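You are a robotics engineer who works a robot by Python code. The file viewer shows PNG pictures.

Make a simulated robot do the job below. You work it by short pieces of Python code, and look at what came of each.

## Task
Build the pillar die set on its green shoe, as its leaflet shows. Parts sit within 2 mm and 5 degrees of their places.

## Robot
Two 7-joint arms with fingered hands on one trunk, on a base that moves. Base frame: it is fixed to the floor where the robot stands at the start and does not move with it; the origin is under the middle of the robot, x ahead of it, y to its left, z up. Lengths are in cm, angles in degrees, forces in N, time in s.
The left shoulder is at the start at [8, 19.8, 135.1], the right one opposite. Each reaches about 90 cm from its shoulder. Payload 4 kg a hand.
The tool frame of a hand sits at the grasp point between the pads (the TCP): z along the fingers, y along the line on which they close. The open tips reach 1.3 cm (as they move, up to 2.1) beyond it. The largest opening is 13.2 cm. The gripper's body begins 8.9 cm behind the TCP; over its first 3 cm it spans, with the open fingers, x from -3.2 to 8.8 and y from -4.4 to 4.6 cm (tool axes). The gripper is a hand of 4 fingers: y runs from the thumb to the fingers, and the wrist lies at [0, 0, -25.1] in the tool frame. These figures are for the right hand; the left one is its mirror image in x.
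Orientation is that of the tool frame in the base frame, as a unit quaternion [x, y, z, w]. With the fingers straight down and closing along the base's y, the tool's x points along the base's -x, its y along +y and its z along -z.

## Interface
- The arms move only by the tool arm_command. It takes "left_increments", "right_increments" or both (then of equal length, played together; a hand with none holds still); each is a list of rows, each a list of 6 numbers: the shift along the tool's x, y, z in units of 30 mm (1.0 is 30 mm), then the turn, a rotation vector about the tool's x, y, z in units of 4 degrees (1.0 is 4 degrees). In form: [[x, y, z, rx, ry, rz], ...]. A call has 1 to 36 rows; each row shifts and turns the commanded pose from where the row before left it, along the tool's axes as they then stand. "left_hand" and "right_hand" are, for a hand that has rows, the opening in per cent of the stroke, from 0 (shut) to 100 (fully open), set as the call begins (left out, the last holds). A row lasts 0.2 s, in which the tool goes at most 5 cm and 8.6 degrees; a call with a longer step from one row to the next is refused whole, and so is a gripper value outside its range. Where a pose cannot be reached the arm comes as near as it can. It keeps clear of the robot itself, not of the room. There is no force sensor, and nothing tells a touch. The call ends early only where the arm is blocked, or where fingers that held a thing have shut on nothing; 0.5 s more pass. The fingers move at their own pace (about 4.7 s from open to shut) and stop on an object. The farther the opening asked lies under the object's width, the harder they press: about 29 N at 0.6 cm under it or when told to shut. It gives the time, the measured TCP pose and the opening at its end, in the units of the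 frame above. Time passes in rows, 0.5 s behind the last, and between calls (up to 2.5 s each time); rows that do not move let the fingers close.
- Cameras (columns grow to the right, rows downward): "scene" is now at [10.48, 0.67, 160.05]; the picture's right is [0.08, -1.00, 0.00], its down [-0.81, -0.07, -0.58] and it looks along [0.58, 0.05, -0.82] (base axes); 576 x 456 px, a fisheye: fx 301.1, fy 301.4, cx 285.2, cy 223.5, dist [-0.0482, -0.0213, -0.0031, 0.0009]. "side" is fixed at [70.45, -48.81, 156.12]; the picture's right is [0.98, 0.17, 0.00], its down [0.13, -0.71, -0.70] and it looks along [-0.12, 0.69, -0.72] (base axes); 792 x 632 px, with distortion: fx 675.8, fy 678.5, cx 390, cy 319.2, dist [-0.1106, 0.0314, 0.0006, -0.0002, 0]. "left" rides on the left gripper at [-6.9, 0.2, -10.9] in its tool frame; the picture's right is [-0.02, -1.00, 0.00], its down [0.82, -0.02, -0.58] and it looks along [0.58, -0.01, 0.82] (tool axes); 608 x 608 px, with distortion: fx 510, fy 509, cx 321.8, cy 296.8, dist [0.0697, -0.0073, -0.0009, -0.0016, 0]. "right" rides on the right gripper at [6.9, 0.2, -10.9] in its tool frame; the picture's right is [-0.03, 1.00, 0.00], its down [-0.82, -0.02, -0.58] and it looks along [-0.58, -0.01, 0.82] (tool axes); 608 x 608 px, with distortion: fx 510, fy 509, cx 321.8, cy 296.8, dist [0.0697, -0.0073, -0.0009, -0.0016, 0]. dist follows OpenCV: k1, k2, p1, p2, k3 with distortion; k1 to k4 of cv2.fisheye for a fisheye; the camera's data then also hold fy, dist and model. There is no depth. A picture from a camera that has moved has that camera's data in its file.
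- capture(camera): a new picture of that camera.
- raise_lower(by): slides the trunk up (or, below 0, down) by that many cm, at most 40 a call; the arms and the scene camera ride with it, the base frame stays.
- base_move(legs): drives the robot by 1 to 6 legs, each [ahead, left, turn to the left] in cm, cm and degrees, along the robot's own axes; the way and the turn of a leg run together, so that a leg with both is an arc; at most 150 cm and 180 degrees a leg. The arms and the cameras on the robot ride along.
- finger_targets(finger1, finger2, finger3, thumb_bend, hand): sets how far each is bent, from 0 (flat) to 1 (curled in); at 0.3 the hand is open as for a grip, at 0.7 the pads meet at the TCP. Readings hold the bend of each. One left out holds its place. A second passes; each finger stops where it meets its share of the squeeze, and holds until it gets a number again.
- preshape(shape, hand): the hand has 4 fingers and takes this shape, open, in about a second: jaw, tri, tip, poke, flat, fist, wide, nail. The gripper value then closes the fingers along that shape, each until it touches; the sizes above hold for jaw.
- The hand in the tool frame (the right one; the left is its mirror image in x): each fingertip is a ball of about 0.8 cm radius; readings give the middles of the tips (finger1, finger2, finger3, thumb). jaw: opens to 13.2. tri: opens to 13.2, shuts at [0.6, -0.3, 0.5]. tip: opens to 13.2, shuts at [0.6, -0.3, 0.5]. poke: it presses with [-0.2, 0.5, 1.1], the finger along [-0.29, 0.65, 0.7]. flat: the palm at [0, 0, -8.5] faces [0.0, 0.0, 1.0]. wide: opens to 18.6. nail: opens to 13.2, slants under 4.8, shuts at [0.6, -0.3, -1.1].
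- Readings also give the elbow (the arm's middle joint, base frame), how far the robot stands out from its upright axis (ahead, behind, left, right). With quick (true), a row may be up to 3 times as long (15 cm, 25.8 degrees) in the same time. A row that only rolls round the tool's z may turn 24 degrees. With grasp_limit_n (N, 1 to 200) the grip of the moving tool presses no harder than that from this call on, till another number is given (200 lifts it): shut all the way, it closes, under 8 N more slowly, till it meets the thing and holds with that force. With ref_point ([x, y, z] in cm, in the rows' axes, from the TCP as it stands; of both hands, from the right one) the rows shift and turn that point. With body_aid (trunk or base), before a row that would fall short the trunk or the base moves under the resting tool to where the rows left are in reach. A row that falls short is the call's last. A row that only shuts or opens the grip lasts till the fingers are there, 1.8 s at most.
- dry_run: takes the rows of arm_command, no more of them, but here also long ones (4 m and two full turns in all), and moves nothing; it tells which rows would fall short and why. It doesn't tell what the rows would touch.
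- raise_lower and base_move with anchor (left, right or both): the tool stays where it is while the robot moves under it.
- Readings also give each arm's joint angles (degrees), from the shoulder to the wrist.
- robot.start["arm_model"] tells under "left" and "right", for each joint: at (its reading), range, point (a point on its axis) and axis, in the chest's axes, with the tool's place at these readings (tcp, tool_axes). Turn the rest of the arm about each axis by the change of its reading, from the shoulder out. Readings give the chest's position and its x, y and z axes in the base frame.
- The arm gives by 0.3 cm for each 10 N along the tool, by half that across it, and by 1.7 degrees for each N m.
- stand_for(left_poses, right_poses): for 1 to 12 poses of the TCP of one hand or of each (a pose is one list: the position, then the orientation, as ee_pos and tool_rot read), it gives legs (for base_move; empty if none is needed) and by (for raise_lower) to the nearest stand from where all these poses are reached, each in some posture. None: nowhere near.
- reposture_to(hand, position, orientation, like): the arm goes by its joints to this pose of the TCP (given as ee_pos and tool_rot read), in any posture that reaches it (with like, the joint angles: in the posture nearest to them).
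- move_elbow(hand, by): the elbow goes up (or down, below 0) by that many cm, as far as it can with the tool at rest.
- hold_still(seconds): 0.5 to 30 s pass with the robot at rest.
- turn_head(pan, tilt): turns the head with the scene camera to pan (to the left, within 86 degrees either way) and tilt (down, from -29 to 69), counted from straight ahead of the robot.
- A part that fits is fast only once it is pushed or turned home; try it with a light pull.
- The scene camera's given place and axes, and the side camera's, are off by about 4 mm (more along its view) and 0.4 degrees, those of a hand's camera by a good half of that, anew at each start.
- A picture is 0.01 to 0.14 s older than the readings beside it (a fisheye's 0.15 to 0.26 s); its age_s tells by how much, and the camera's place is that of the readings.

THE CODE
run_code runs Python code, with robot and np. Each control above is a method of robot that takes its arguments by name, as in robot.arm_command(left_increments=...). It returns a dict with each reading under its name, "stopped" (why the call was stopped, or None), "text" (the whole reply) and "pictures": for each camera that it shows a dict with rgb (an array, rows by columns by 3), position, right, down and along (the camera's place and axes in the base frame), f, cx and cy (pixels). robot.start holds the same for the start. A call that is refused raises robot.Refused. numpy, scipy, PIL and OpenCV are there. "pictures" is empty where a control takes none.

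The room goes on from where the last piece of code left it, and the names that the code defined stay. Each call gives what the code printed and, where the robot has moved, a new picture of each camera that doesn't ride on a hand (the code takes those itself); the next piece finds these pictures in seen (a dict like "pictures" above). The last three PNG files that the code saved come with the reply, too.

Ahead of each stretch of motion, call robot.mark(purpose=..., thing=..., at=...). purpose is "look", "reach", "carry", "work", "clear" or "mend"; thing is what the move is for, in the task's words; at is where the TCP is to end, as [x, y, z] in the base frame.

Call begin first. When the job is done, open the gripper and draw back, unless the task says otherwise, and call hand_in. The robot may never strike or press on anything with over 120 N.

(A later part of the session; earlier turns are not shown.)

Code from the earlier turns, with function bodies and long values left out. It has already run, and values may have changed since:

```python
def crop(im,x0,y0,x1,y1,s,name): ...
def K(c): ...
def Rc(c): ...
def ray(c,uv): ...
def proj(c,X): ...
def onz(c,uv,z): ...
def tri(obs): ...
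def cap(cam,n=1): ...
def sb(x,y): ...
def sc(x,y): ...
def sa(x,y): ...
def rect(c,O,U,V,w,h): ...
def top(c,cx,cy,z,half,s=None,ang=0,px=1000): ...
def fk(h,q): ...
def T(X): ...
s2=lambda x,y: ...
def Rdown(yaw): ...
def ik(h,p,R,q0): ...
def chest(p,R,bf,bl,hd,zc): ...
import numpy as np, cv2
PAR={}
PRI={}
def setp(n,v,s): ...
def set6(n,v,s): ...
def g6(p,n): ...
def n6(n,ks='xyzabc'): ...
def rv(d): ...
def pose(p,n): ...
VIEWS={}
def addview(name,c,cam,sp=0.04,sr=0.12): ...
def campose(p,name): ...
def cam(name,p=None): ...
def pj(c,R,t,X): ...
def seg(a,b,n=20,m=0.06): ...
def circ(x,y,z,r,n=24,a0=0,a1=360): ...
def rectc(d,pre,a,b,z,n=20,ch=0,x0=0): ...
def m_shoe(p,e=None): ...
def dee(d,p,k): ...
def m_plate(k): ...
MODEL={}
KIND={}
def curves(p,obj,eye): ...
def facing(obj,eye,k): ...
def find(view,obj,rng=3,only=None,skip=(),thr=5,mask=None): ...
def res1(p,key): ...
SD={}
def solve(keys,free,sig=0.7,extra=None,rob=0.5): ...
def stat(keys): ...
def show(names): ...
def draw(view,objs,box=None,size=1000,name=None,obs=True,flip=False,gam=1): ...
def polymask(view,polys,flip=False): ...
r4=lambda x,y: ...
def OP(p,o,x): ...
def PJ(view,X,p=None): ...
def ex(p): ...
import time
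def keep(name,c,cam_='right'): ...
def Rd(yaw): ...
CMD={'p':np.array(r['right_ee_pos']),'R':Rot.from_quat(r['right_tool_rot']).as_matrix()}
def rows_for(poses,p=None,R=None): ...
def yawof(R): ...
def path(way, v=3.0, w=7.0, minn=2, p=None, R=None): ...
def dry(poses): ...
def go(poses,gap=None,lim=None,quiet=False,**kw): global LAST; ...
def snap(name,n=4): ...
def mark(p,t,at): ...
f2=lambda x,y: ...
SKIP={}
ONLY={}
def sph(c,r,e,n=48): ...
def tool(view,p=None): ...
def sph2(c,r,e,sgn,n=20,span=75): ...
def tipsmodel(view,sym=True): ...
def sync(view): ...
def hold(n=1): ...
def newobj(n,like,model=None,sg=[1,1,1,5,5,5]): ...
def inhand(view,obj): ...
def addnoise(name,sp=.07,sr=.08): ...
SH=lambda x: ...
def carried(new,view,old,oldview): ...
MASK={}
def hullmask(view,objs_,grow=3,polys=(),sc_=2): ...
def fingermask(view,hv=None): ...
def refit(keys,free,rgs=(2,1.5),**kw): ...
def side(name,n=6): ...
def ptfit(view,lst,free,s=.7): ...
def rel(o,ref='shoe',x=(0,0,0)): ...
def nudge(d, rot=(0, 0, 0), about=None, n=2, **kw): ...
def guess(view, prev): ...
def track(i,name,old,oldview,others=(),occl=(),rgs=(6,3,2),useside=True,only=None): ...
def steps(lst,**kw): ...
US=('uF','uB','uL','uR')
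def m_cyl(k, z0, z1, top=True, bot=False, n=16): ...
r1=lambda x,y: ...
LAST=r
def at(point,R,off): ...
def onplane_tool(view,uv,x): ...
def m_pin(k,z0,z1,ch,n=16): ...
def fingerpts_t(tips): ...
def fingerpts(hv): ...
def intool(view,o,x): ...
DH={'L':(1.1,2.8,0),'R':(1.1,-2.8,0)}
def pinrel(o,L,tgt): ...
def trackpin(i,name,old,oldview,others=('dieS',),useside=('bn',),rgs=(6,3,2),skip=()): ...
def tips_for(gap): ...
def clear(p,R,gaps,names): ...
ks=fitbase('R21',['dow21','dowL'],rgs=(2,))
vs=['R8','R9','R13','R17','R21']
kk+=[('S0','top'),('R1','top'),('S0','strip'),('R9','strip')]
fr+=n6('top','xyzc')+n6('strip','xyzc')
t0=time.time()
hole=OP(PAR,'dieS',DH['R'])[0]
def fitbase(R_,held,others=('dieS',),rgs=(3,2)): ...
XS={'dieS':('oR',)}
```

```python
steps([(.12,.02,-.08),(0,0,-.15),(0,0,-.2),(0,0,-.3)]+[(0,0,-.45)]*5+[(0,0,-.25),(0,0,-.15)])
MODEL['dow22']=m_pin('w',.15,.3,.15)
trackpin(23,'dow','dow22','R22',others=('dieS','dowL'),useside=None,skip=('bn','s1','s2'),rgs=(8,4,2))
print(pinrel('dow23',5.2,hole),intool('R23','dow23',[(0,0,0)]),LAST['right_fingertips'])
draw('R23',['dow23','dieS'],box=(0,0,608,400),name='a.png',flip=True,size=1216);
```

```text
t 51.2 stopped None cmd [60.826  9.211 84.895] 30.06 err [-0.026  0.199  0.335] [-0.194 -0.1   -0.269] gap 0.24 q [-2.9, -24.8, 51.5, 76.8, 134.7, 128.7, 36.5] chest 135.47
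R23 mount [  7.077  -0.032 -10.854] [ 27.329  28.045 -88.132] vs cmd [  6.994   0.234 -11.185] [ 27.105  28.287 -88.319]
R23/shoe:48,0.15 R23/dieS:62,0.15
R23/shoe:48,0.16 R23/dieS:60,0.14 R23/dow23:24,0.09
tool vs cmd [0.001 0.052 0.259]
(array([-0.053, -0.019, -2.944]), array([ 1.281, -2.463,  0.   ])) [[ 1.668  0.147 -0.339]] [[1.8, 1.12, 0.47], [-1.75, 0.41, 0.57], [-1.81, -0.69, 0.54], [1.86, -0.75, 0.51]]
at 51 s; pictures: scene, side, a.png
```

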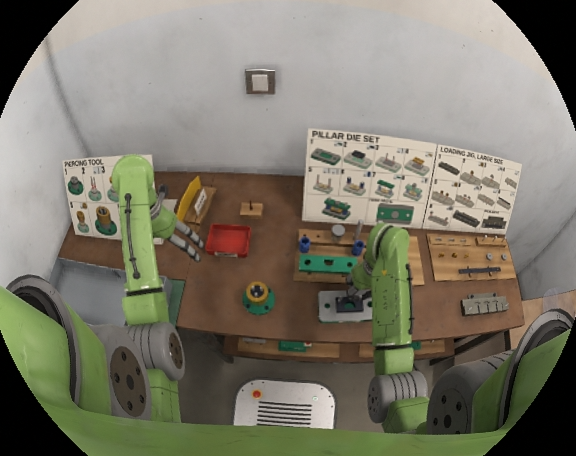

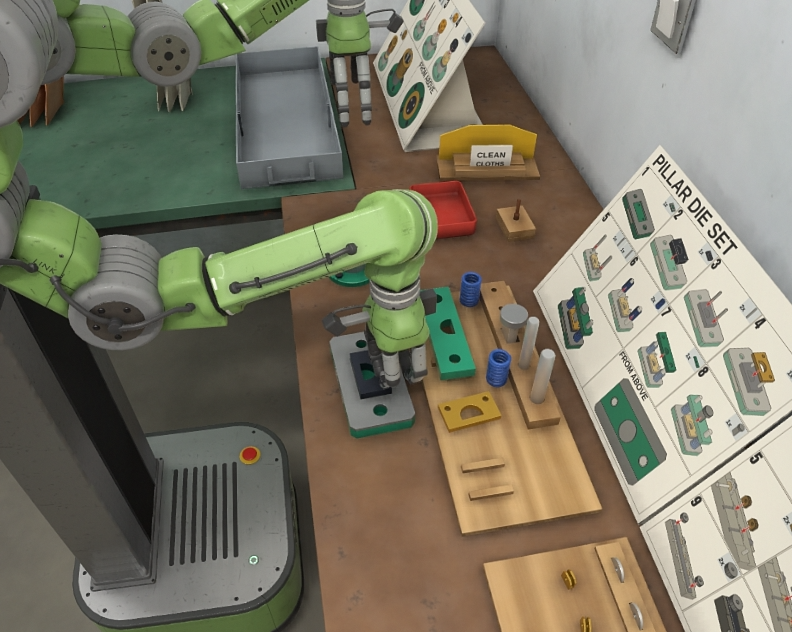

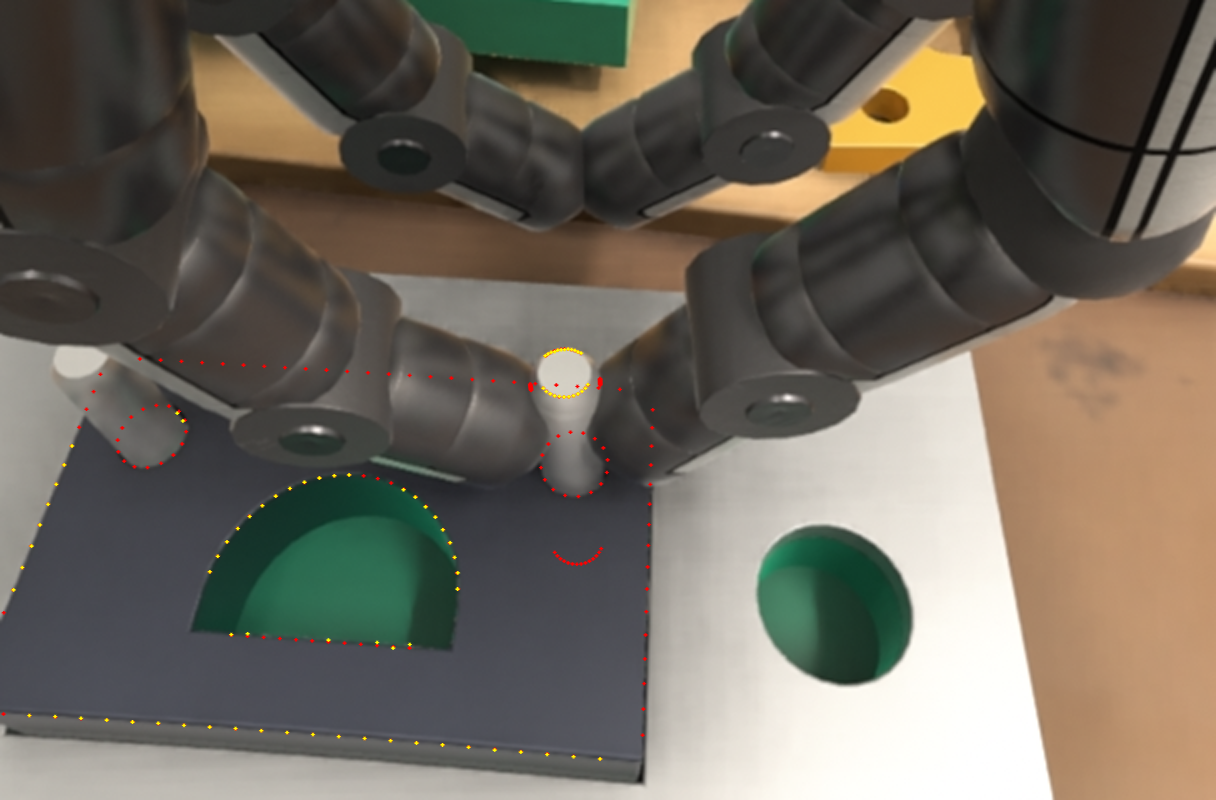

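```python
mark('clear','second dowel',CMD['p']+[1.5,-.5,4.5])
steps([(0,0,.15),(0,0,.08),(0,0,0)],gap=2.0)
v=snap('R24');v['near']=True;guess('R24','R23')
newobj('dowR',[*(hole+[0,0,2.25]),0,0,0],'dowL',sg=[.1,.1,.2,1,1,1])
ks=fitbase('R24',['dowL','dowR'],rgs=(8,4,2));SKIP['R24','dowR']=('bn',)
sync('R24');p0=CMD['p']
go(path([(p0+[0,0,2.5],CMD['R']),(p0+[1.5,-.5,4.5],Rd(29))],v=2.6),gap=5.5)
Ys=PAR['strip.c']-90
g=at(OP(PAR,'strip',(0,0,0.03))[0],Rd(Ys),(-.5,.38,.5));mark('reach','stripper plate',g)
LAST=robot.preshape(shape='jaw',hand='right')
ps=path([(g+[-3,0,6.5],Rd(Ys)),(g+[0,0,3.3],Rd(Ys))],v=1.0);print(len(ps));dry(ps)
print([min(clear(p,R,(13.2,9,5.5),['sprR','pilB','pilA']).values()) for p,R in ps])
print([min(clear(p,R,(max(5.5,13.2-.5*i),),['sprR','pilB','pilA']).values()) for i,(p,R) in enumerate(ps)])
def boxclear(p,R,gap,o,k,dr=0):
    F=fingerpts_t(tips_for(gap));Ro,t=pose(PAR,o);X=(F[:,:3]@R.T+p-t)@Ro+[0,0,PAR[k+'.h']/2]
    d=np.abs(X)-[PAR[k+'.a'],PAR[k+'.b'],PAR[k+'.h']/2];s=np.linalg.norm(np.maximum(d,0),axis=1)+np.minimum(d.max(1),0)-.87
    return s.reshape(4,-1).min(1)
print(boxclear(g,Rd(Ys),5.5,'top','t'),boxclear(g,Rd(Ys),5.5,'strip','y'),clear(g,Rd(Ys),(5.5,3.8),['sprR','pilB','pilA']))
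```

```text
t 52.3 stopped None cmd [60.826  9.211 85.125] 30.06 err [-0.146  0.109 -0.055] [-0.195 -0.102 -0.047] gap 1.85 q [-2.9, -25.1, 51.6, 77.0, 134.6, 128.9, 36.5] chest 135.46
R24 mount [  6.802   0.211 -11.077] [ 27.239  28.123 -88.405] vs cmd [  6.873   0.425 -11.02 ] [ 27.054  28.296 -88.38 ]
R24/shoe:54,0.10 R24/dieS:65,0.16
t 53.5 stopped None cmd [62.248  8.78  89.694] 29.0 err [0.192 0.1   0.116] [0.111 0.029 0.324] gap 5.55 q [-1.7, -24.9, 60.2, 73.6, 126.5, 139.6, 28.5] chest 135.38
13
every row is in reach
right fingertips at the last pose, as now bent (base frame): [[66.3, 12.4, 85.1], [69.5, 14.1, 85.1], [76.2, 1.1, 85.1], [72.9, -0.6, 85.0]]
[9.62, 9.34, 8.77, 7.92, 7.12, 6.36, 5.63, 4.89, 4.12, 3.37, 2.73, 2.31, 2.13]
[10.89, 10.72, 10.13, 9.02, 7.97, 6.99, 6.08, 5.2, 4.3, 3.43, 2.7, 2.28, 2.1]
[0.659 0.195 8.379 8.852] [0.125 0.125 0.884 0.884] {'sprR': 1.99, 'pilB': 5.91, 'pilA': 6.76, 'leaf': 13.04}
at 54 s; pictures: scene, side
```

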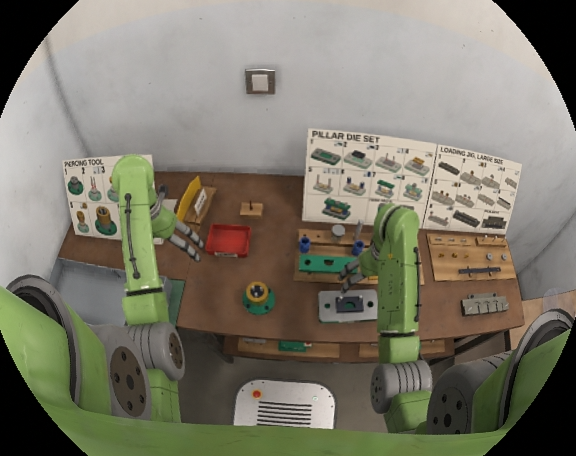

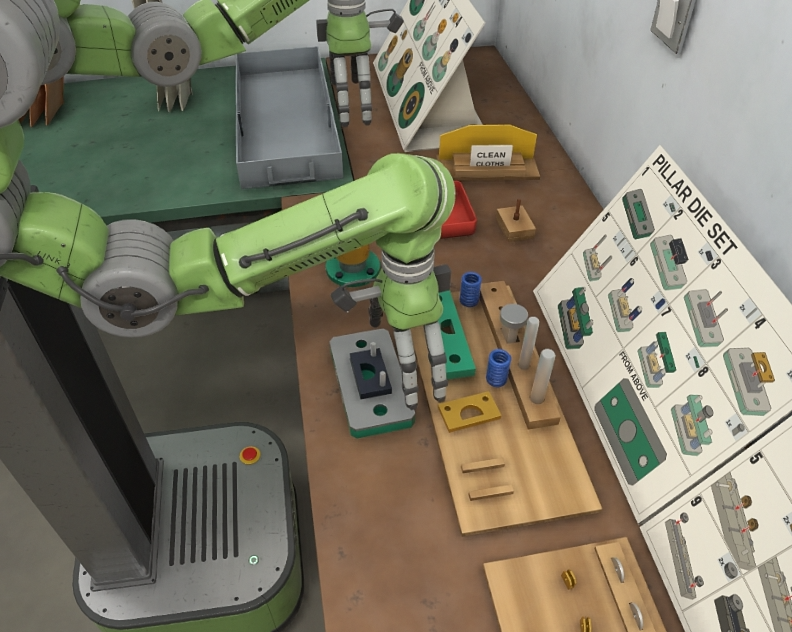

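```python
side('S25',10)
for o in('dowL','dowR'): ONLY['S25',o]=('tf','tn','s1','s2')
SKIP['R21','dowL']=('bn',)
kdw=[('R24','dowR'),('S25','dowR'),('R17','dowL'),('R21','dowL'),('S25','dowL')]
refit(kdw,n6('dowL','xyzab')+n6('dowR','xyzab'),rgs=(2.5,1.2))
for o in('dowL','dowR'): print(o,rel(o)[0],rel(o,x=(0,0,-2.3))[0],SD[o+'.z'])
r=go(ps,gap=5.5,lim=14)
v=snap('R26');v['near']=True
MASK['R26','strip']=MASK['R26','top']=fingermask('R26')
refit([('R26','strip')],n6('vR26'),rgs=(6,3,2))
refit([('R26','strip'),('R26','top'),('R9','strip'),('S0','strip'),('R1','strip')],n6('vR26')+n6('strip','xyzc')+['y.a','y.b','y.h','y.rd','y.Dx','y.Dr','y.Df'],rgs=(2,1.2));show(n6('vR26')+n6('strip','xyzc')+['y.a','y.b','y.h','y.rd','y.Dx','y.Dr','y.Df'])
print(tool('R26')[1]-CMD['p'],r['right_fingertips'])
draw('R26',['strip','top'],box=(0,0,608,608),name='a.png',flip=True,size=1216);draw('S25',['dowL','dowR'],name='b.png',size=800);
```

```text
R24/dowR:56,0.20 S25/dowR:54,0.10 R17/dowL:56,0.13 R21/dowL:53,0.18 S25/dowL:50,0.13
dowL [1.126 2.83  3.409] [1.104 2.822 1.109] 0.016311381181075942
dowR [ 1.189 -2.712  3.41 ] [ 1.166 -2.759  1.111] 0.029333350795113327
t 57.4 stopped None cmd [71.216  6.701 85.569] 27.28 err [0.024 0.089 0.121] [0.334 0.081 0.122] gap 5.44 q [5.2, -3.3, 45.0, 59.5, 135.6, 126.5, 32.4] chest 135.42
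R26 mount [  6.978   0.196 -10.739] [ 27.235  27.786 -88.237] vs cmd [  6.931   0.187 -10.851] [ 27.578  27.561 -88.208]
R26/strip:148,0.36
R26/strip:148,0.17 R26/top:9,0.25 R9/strip:174,0.12 S0/strip:171,0.13 R1/strip:121,0.17
vR26.x=-0.127(0.022) vR26.y=0.153(0.022) vR26.z=-0.092(0.018) vR26.a=0.076(0.072) vR26.b=0.067(0.072) vR26.c=-0.005(0.063) strip.x=71.484(0.007) strip.y=7.257(0.005) strip.z=81.734(0.007) strip.c=117.410(0.074) y.a=2.200(0.004) y.b=3.804(0.005) y.h=0.741(0.015) y.rd=0.426(0.004) y.Dx=-0.788(0.019) y.Dr=1.569(0.014) y.Df=-1.273(0.008)
[ 0.024 -0.012  0.068] [[1.79, 3.42, 0.47], [-1.82, 3.4, 0.47], [-1.84, -3.48, 0.49], [1.82, -3.48, 0.46]]
at 57 s; pictures: scene, side, a.png, b.png
```

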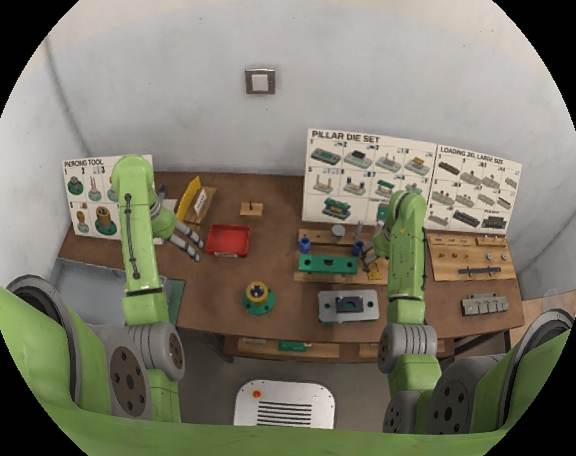

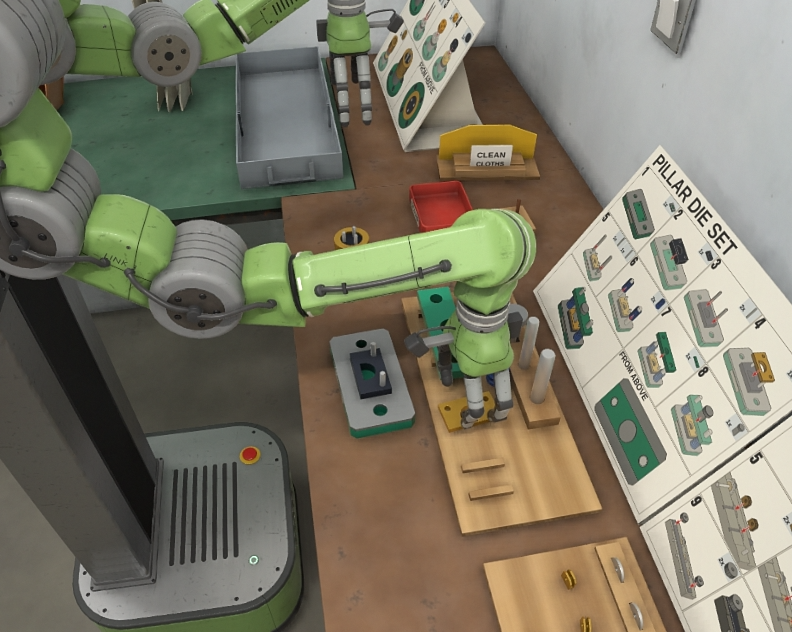

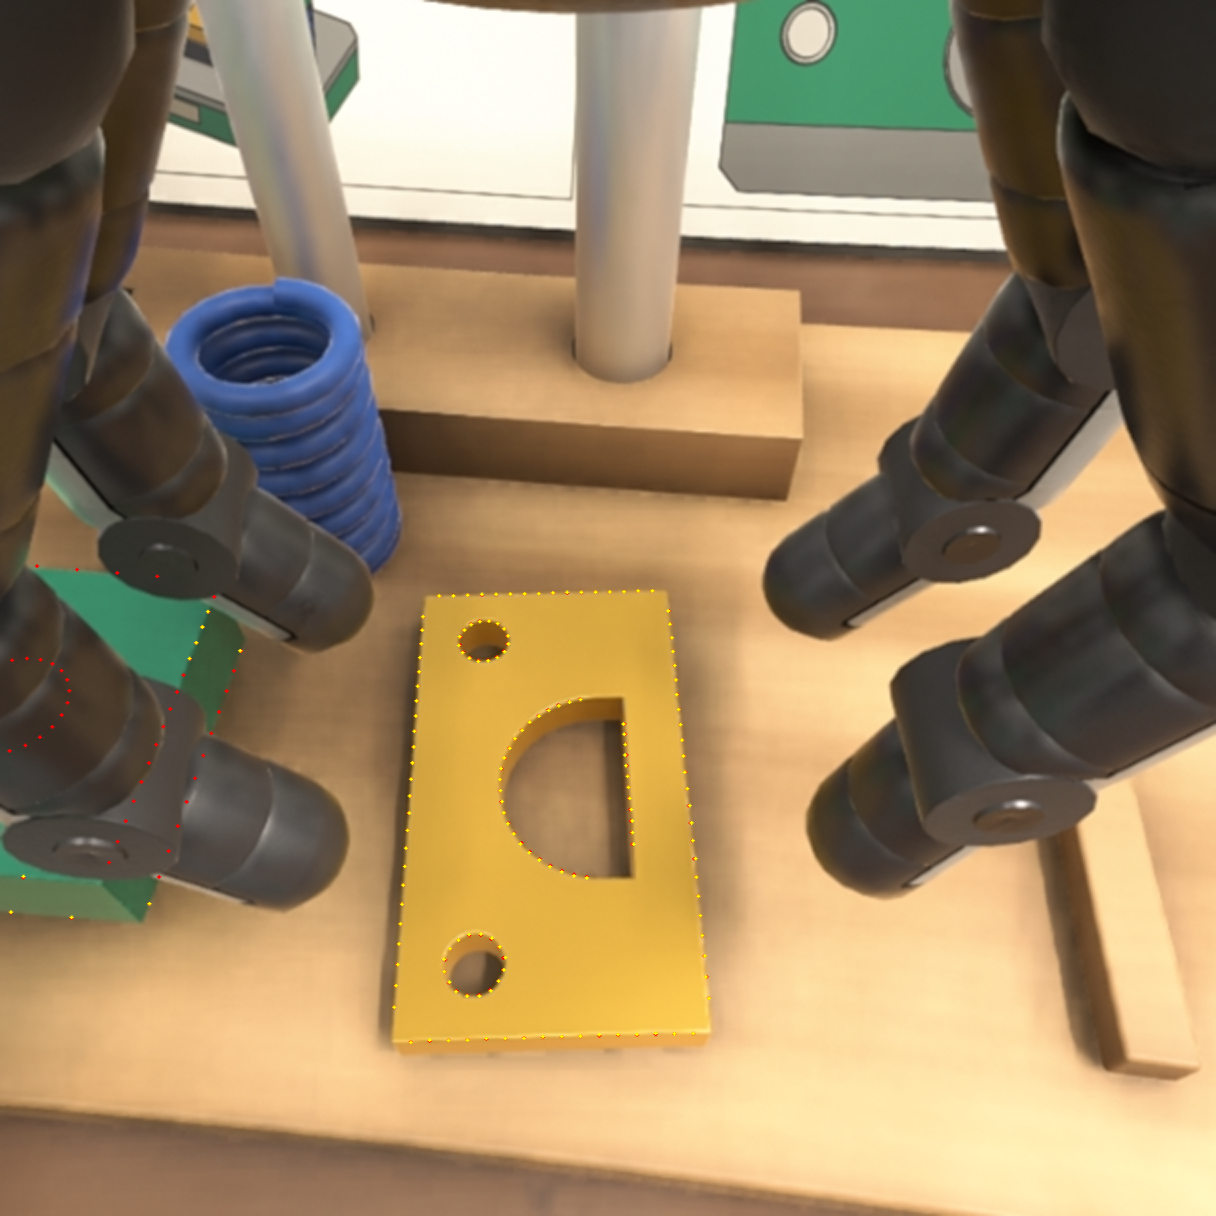

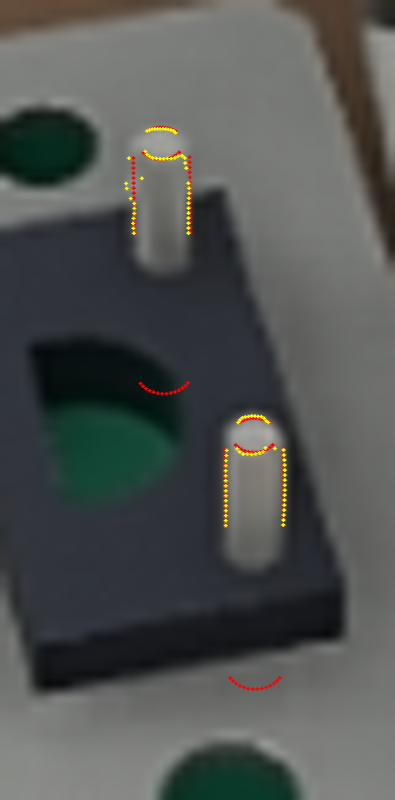

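```python
sync('R26');Ys=PAR['strip.c']-90
g=at(OP(PAR,'strip',(0,0,-0.02))[0],Rd(Ys),(-.45,.25,.47));mark('reach','stripper plate',g)
r=go(path([(g,Rd(Ys))],v=1.4))
v=snap('R27');v['near']=True;guess('R27','R26')
MASK['R27','strip']=fingermask('R27')
refit([('R27','strip')],n6('vR27'),rgs=(6,3,2));print(tool('R27')[1]-CMD['p'],inhand('R27','strip'))
draw('R27',['strip','top'],box=(0,0,608,500),name='a.png',flip=True,size=1216);
```

```text
t 58.7 stopped None cmd [71.199  6.828 82.184] 27.41 err [0.061 0.062 0.236] [ 0.22  -0.418  0.023] gap 5.42 q [5.0, -1.3, 39.1, 58.9, 140.1, 118.5, 37.2] chest 135.45
R27 mount [  6.921   0.102 -10.997] [ 27.43   28.094 -88.279] vs cmd [  6.929   0.126 -11.176] [ 27.81   28.449 -88.175]
R27/strip:159,0.20
[0.139 0.004 0.218] (array([[-0.001,  1.   , -0.009],
       [ 1.   ,  0.001, -0.   ],
       [-0.   , -0.009, -1.   ]]), array([-0.319,  0.31 ,  0.671]))
at 59 s; pictures: scene, side, a.png
```

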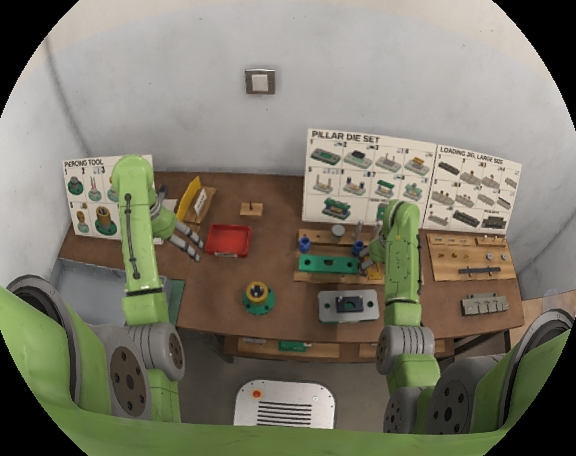

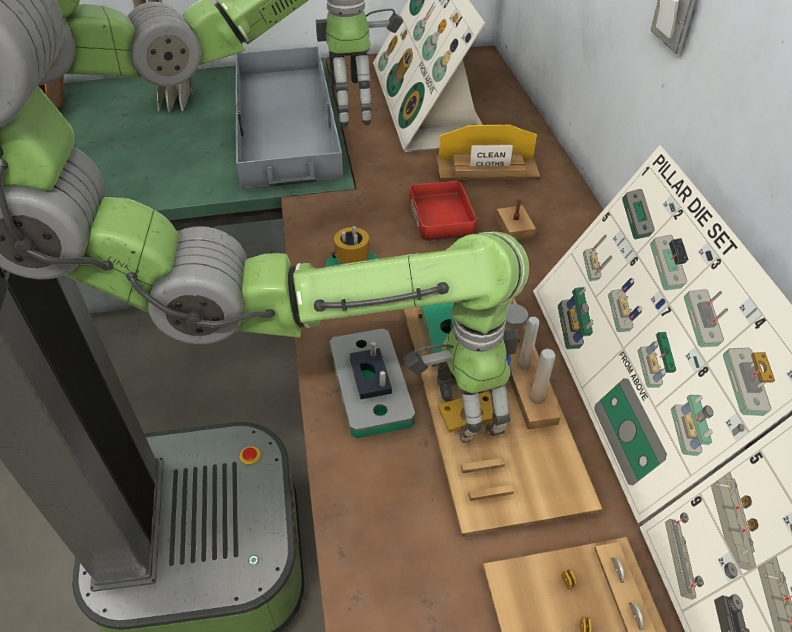

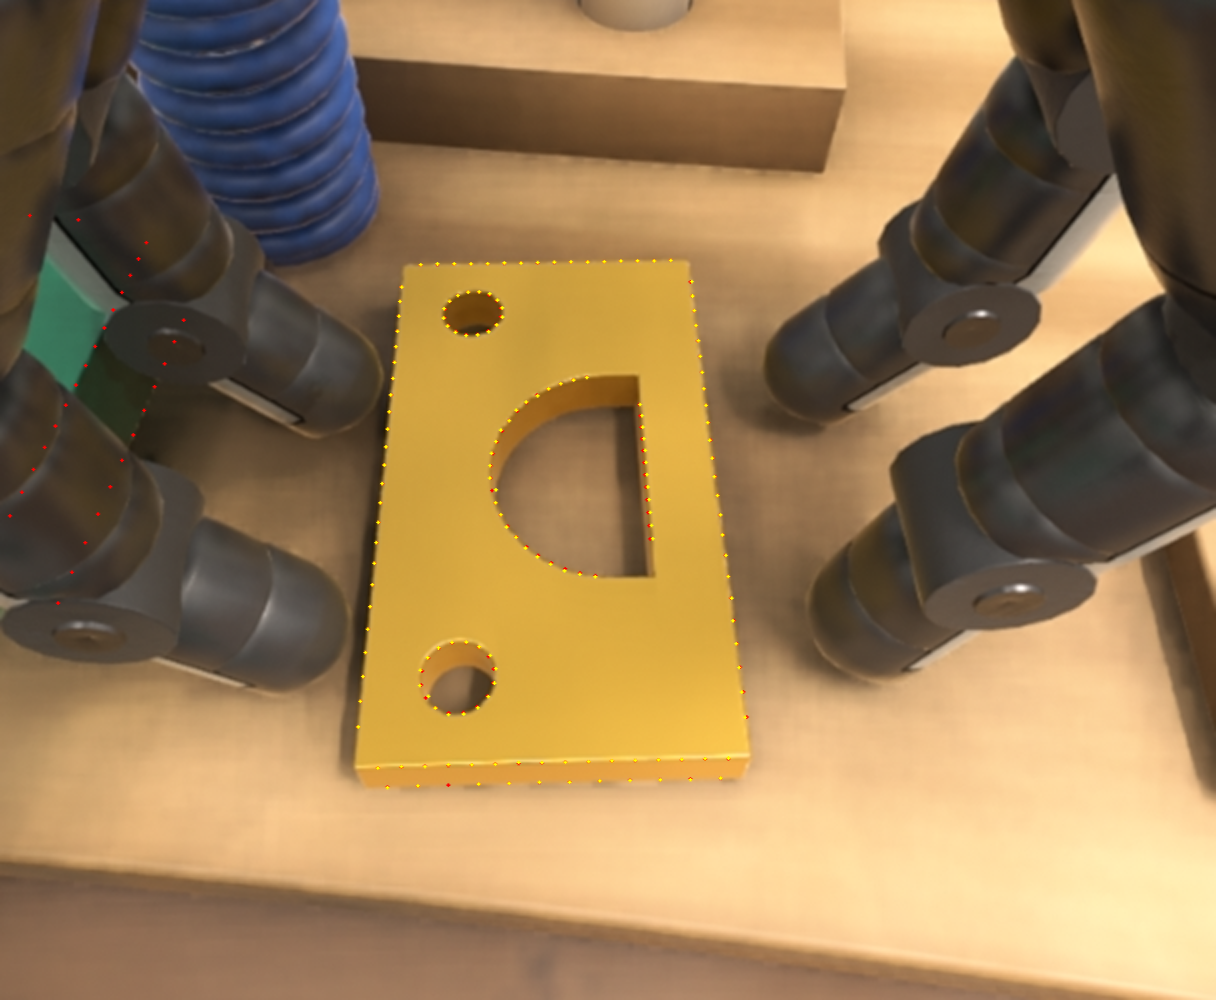

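```python
print(LAST['right_fingertips'])
r=steps([(0,0,-.05),(0,0,-.1)],gap=4.7);print(r['right_fingertips'])
v=snap('R28');v['near']=True;side('S28',8)
newobj('str28','strip',sg=[1,1,.005,.02,.02,3])
for k,x in zip('xyz',v['R0']@(campose(PAR,'R27')[1]-campose(PAR,'R28')[1])): PAR['vR28.'+k]=x;PRI['vR28.'+k]=(x,.15)
MASK['R28','str28']=fingermask('R28')
refit([('R28','str28')],n6('vR28')+n6('str28','xyc'),rgs=(8,4,2));print(tool('R28')[1]-CMD['p'],inhand('R28','str28'))
draw('R28',['str28','top'],box=(0,0,608,500),name='a.png',flip=True,size=1216);
```

```text
[[1.79, 3.42, 0.47], [-1.79, 3.43, 0.56], [-1.84, -3.48, 0.49], [1.82, -3.48, 0.46]]
t 59.8 stopped None cmd [71.199  6.828 82.034] 27.41 err [0.101 0.132 0.306] [-0.003 -0.473  0.135] gap 4.65 q [4.8, -1.2, 38.9, 58.9, 140.0, 118.3, 37.4] chest 135.45
[[1.8, 2.97, 0.39], [-1.81, 2.93, 0.42], [-1.75, -2.9, 0.36], [1.78, -3.0, 0.44]]
R28 mount [  6.957   0.2   -10.802] [ 27.418  28.125 -88.276] vs cmd [  6.887   0.295 -11.056] [ 27.603  28.571 -88.006]
R28/str28:141,0.26
[ 0.155 -0.015  0.267] (array([[ 0.003,  1.   , -0.008],
       [ 1.   , -0.003, -0.005],
       [-0.005, -0.008, -1.   ]]), array([-0.297, -0.037,  0.569]))
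at 60 s; pictures: scene, side, a.png
```

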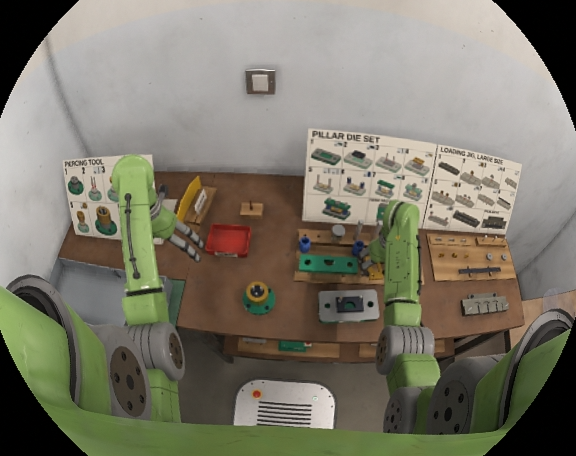

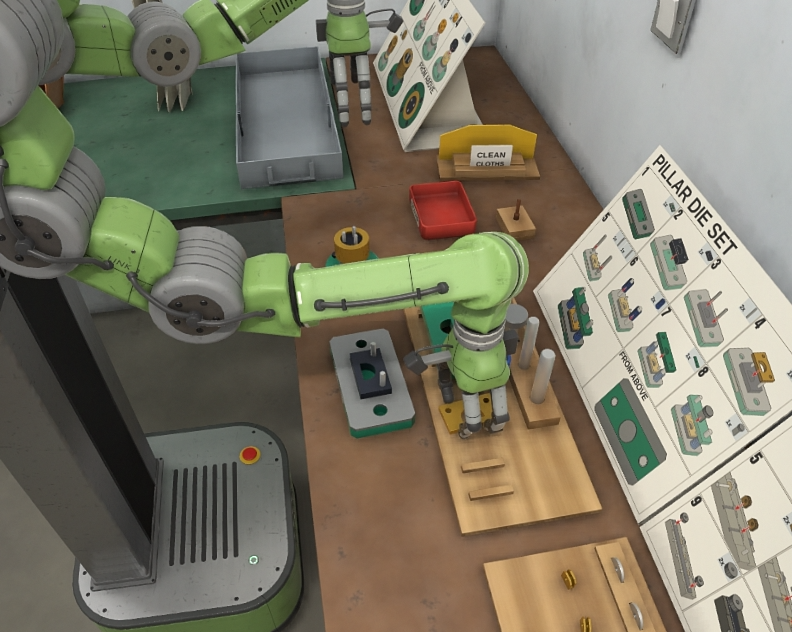

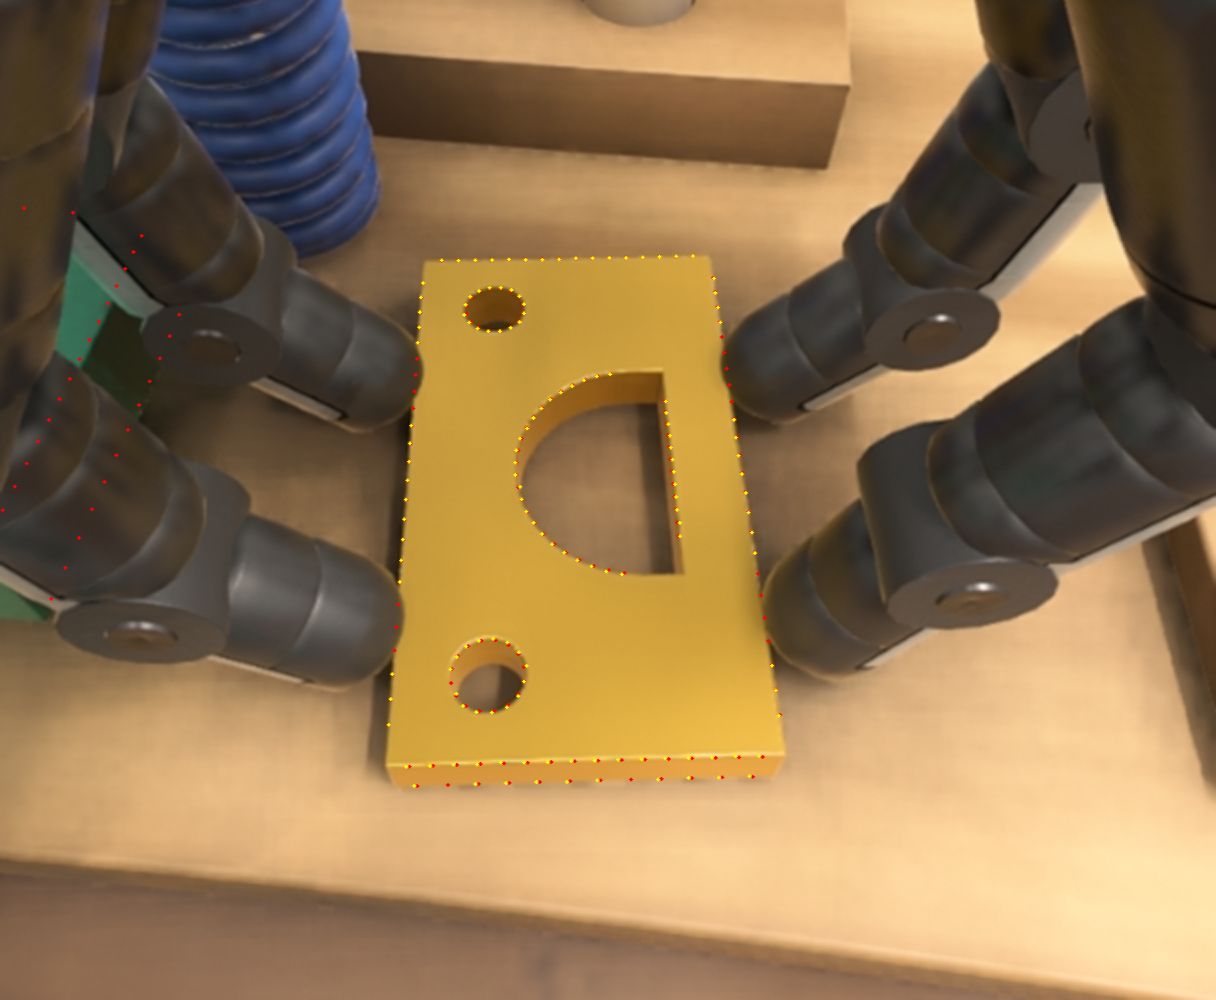

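```python
r=go(hold(1),gap=0,lim=12);print(r['right_fingertips'])
mark('carry','stripper plate',SH((0,0,2.5)))
r=steps([(0,0,.3),(0,0,.6),(0,0,.8),(0,0,.8)]);print(r['right_fingertips'])
v=snap('R29');v['near']=True;side('S29',8)
carried('str29','R29','str28','R28');MASK['R29','str29']=fingermask('R29')
refit([('R29','str29')],n6('str29'),rgs=(8,4,2));print(inhand('R29','str29'))
draw('R29',['str29','top'],box=(0,0,608,500),name='a.png',flip=True,size=1216);
```

```text
t 60.5 stopped None cmd [71.199  6.828 82.034] 27.41 err [0.091 0.162 0.266] [-0.003 -0.473  0.135] gap 4.47 q [4.8, -1.2, 38.9, 58.9, 140.1, 118.3, 37.4] chest 135.41
[[1.81, 2.71, 0.39], [-1.8, 2.63, 0.52], [-1.81, -2.79, 0.42], [1.76, -2.73, 0.47]]
t 61.7 stopped None cmd [71.199  6.828 84.534] 27.41 err [ 0.041 -0.018 -0.144] [-0.03  -0.361  0.023] gap 3.42 q [4.7, -3.0, 42.6, 60.2, 136.9, 123.4, 34.6] chest 135.35
[[1.79, 2.02, 0.37], [-1.76, 2.22, 0.45], [-1.82, -2.46, 0.37], [1.82, -2.21, 0.36]]
R29 mount [  7.027   0.16  -11.088] [ 27.327  28.146 -88.318] vs cmd [  7.059   0.159 -10.906] [ 27.425  28.521 -88.183]
R29/str29:84,0.52
(array([[ 0.064,  0.946,  0.319],
       [ 0.98 ,  0.   , -0.198],
       [-0.188,  0.325, -0.927]]), array([-0.301, -0.186,  1.038]))
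at 62 s; pictures: scene, side, a.png
```

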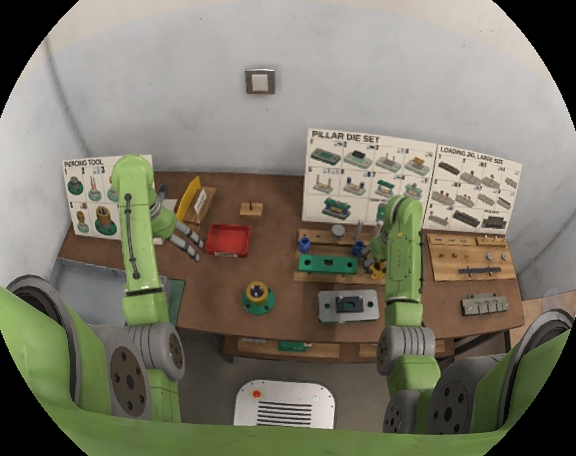

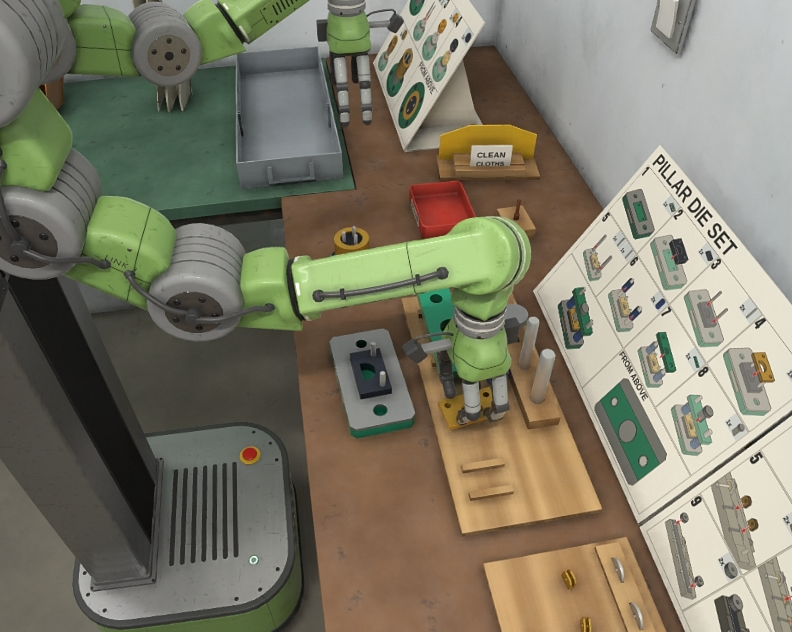

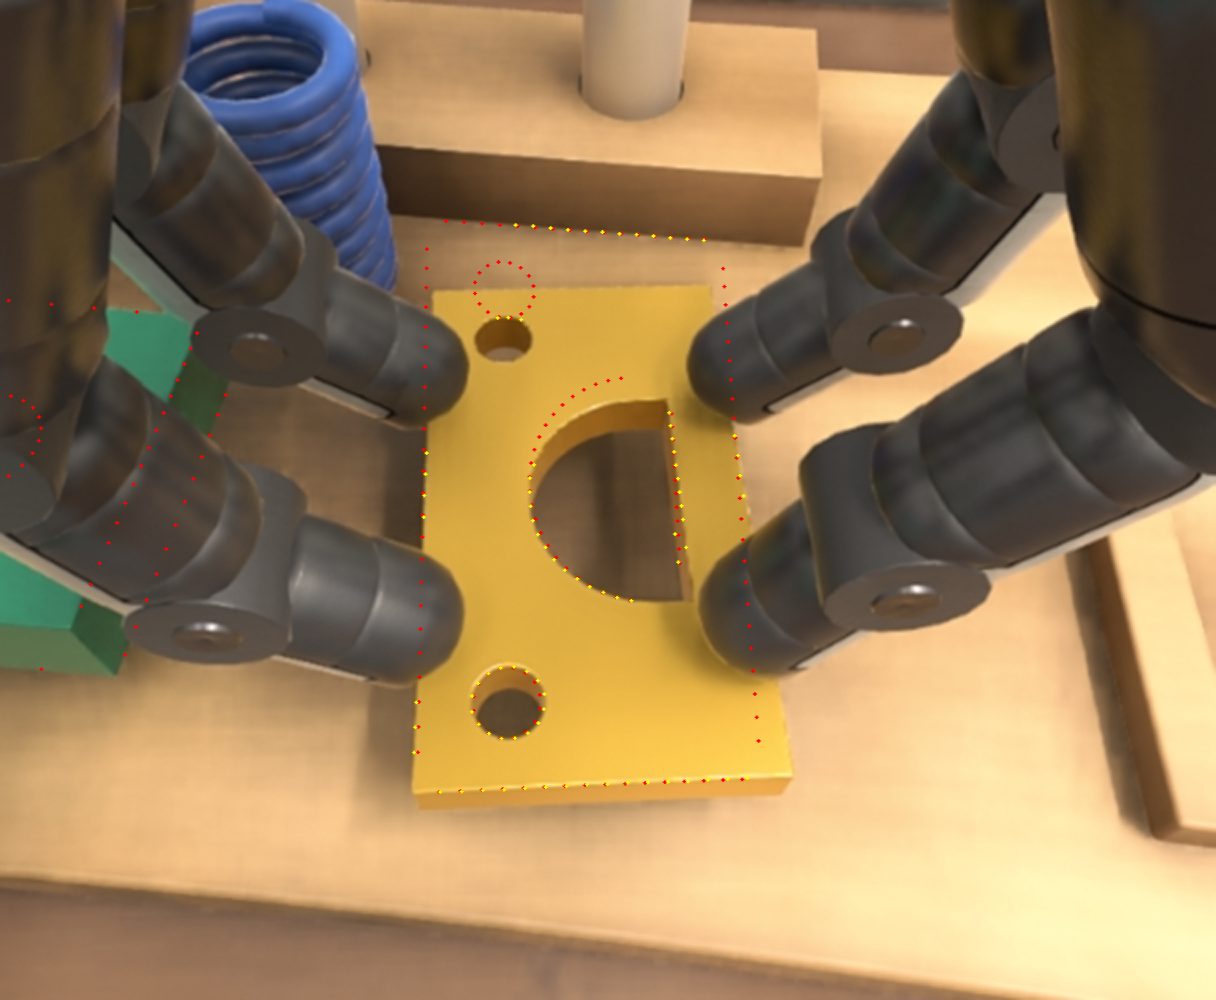

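```python
v=snap('R30');v['near']=True;side('S30',8)
draw('R30',['strip','top'],box=(0,0,608,500),name='a.png',flip=True,size=1216,obs=False)
crop(VIEWS['S30']['rgb'],420,360,540,460,8,'b.png')
dry(hold(1))
```

```text
R30 mount [  7.027   0.16  -11.088] [ 27.327  28.146 -88.318] vs cmd [  7.059   0.159 -10.906] [ 27.425  28.521 -88.183]
every row is in reach
right fingertips at the last pose, as now bent (base frame): [[68.6, 7.9, 84.1], [71.8, 9.7, 84.1], [73.9, 5.6, 84.1], [70.6, 4.1, 84.1]]
at 62 s; pictures: scene, side, a.png, b.png
```

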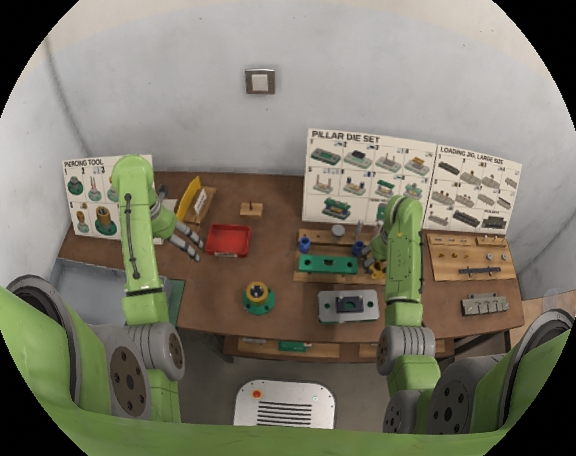

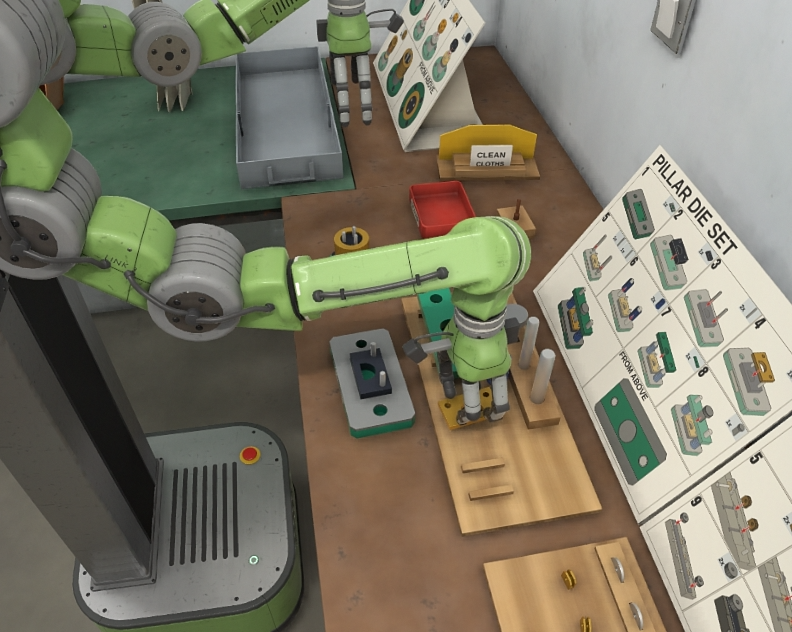

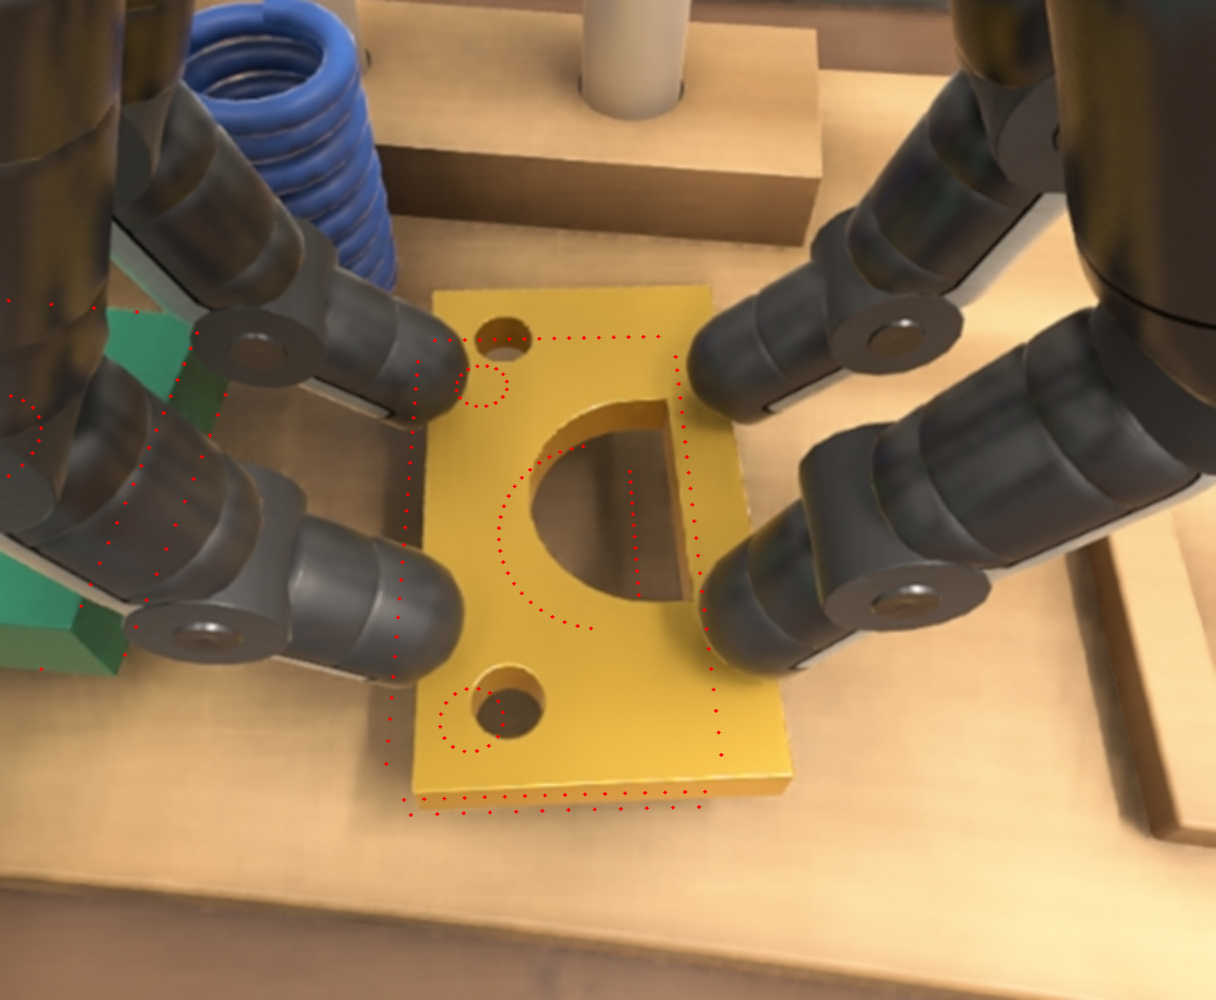

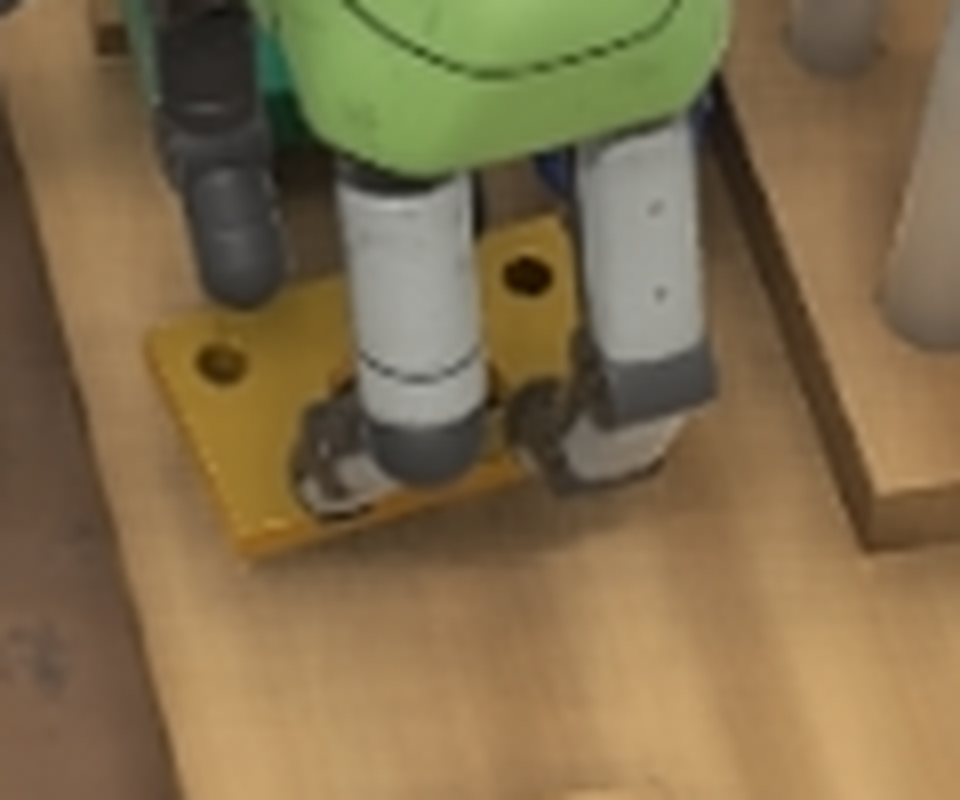

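```python
carried('str29','R29','str28','R28')
ptfit('R29',[('str29',(2.2,-3.8,0),f2(433,290+216)),('str29',(-2.2,-3.8,0),f2(711,285+216)),('str29',(-2.2,3.8,0),f2(793,776+216)),('str29',(2.2,3.8,0),f2(412,793+216))],n6('str29'))
refit([('R29','str29')],n6('str29'),rgs=(2,1.5));print(inhand('R29','str29'));show(n6('str29'))
print(np.abs(VIEWS['R29']['rgb'].astype(float)-VIEWS['R30']['rgb']).max(),VIEWS['R29']['age_s'],VIEWS['R30']['age_s'],VIEWS['S30']['age_s'])
print(robot.dry_run(right_increments=[[0]*6]))
draw('S30',['str29'],name='b.png',size=900);
MODEL['tips29']=tipsmodel('R29',False);set6('tips29',[0]*6,[1]*6);draw('R29',['str29','tips29'],name='a.png',flip=True,size=1000);
```

```text
R29/str29:125,0.22
(array([[ 0.021,  1.   ,  0.001],
       [ 1.   , -0.021, -0.021],
       [-0.021,  0.002, -1.   ]]), array([-0.223, -0.187,  1.203]))
str29.x=71.432(0.007) str29.y=6.661(0.005) str29.z=83.347(0.018) str29.a=0.973(0.327) str29.b=0.070(0.235) str29.c=118.592(0.100)
16.0 0.021 0.021 0.042
{'stopped': None, 'text': 'every row is in reach\nright fingertips at the last pose, as now bent (base frame): [[68.6, 7.9, 84.1], [71.8, 9.7, 84.1], [73.9, 5.6, 84.1], [70.6, 4.1, 84.1]]', 'every row is in reach': '', 'right fingertips at the last pose, as now bent (base frame)': [[68.6, 7.9, 84.1], [71.8, 9.7, 84.1], [73.9, 5.6, 84.1], [70.6, 4.1, 84.1]], 'pictures': {}}
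at 62 s; pictures: scene, side, b.png, a.png
```

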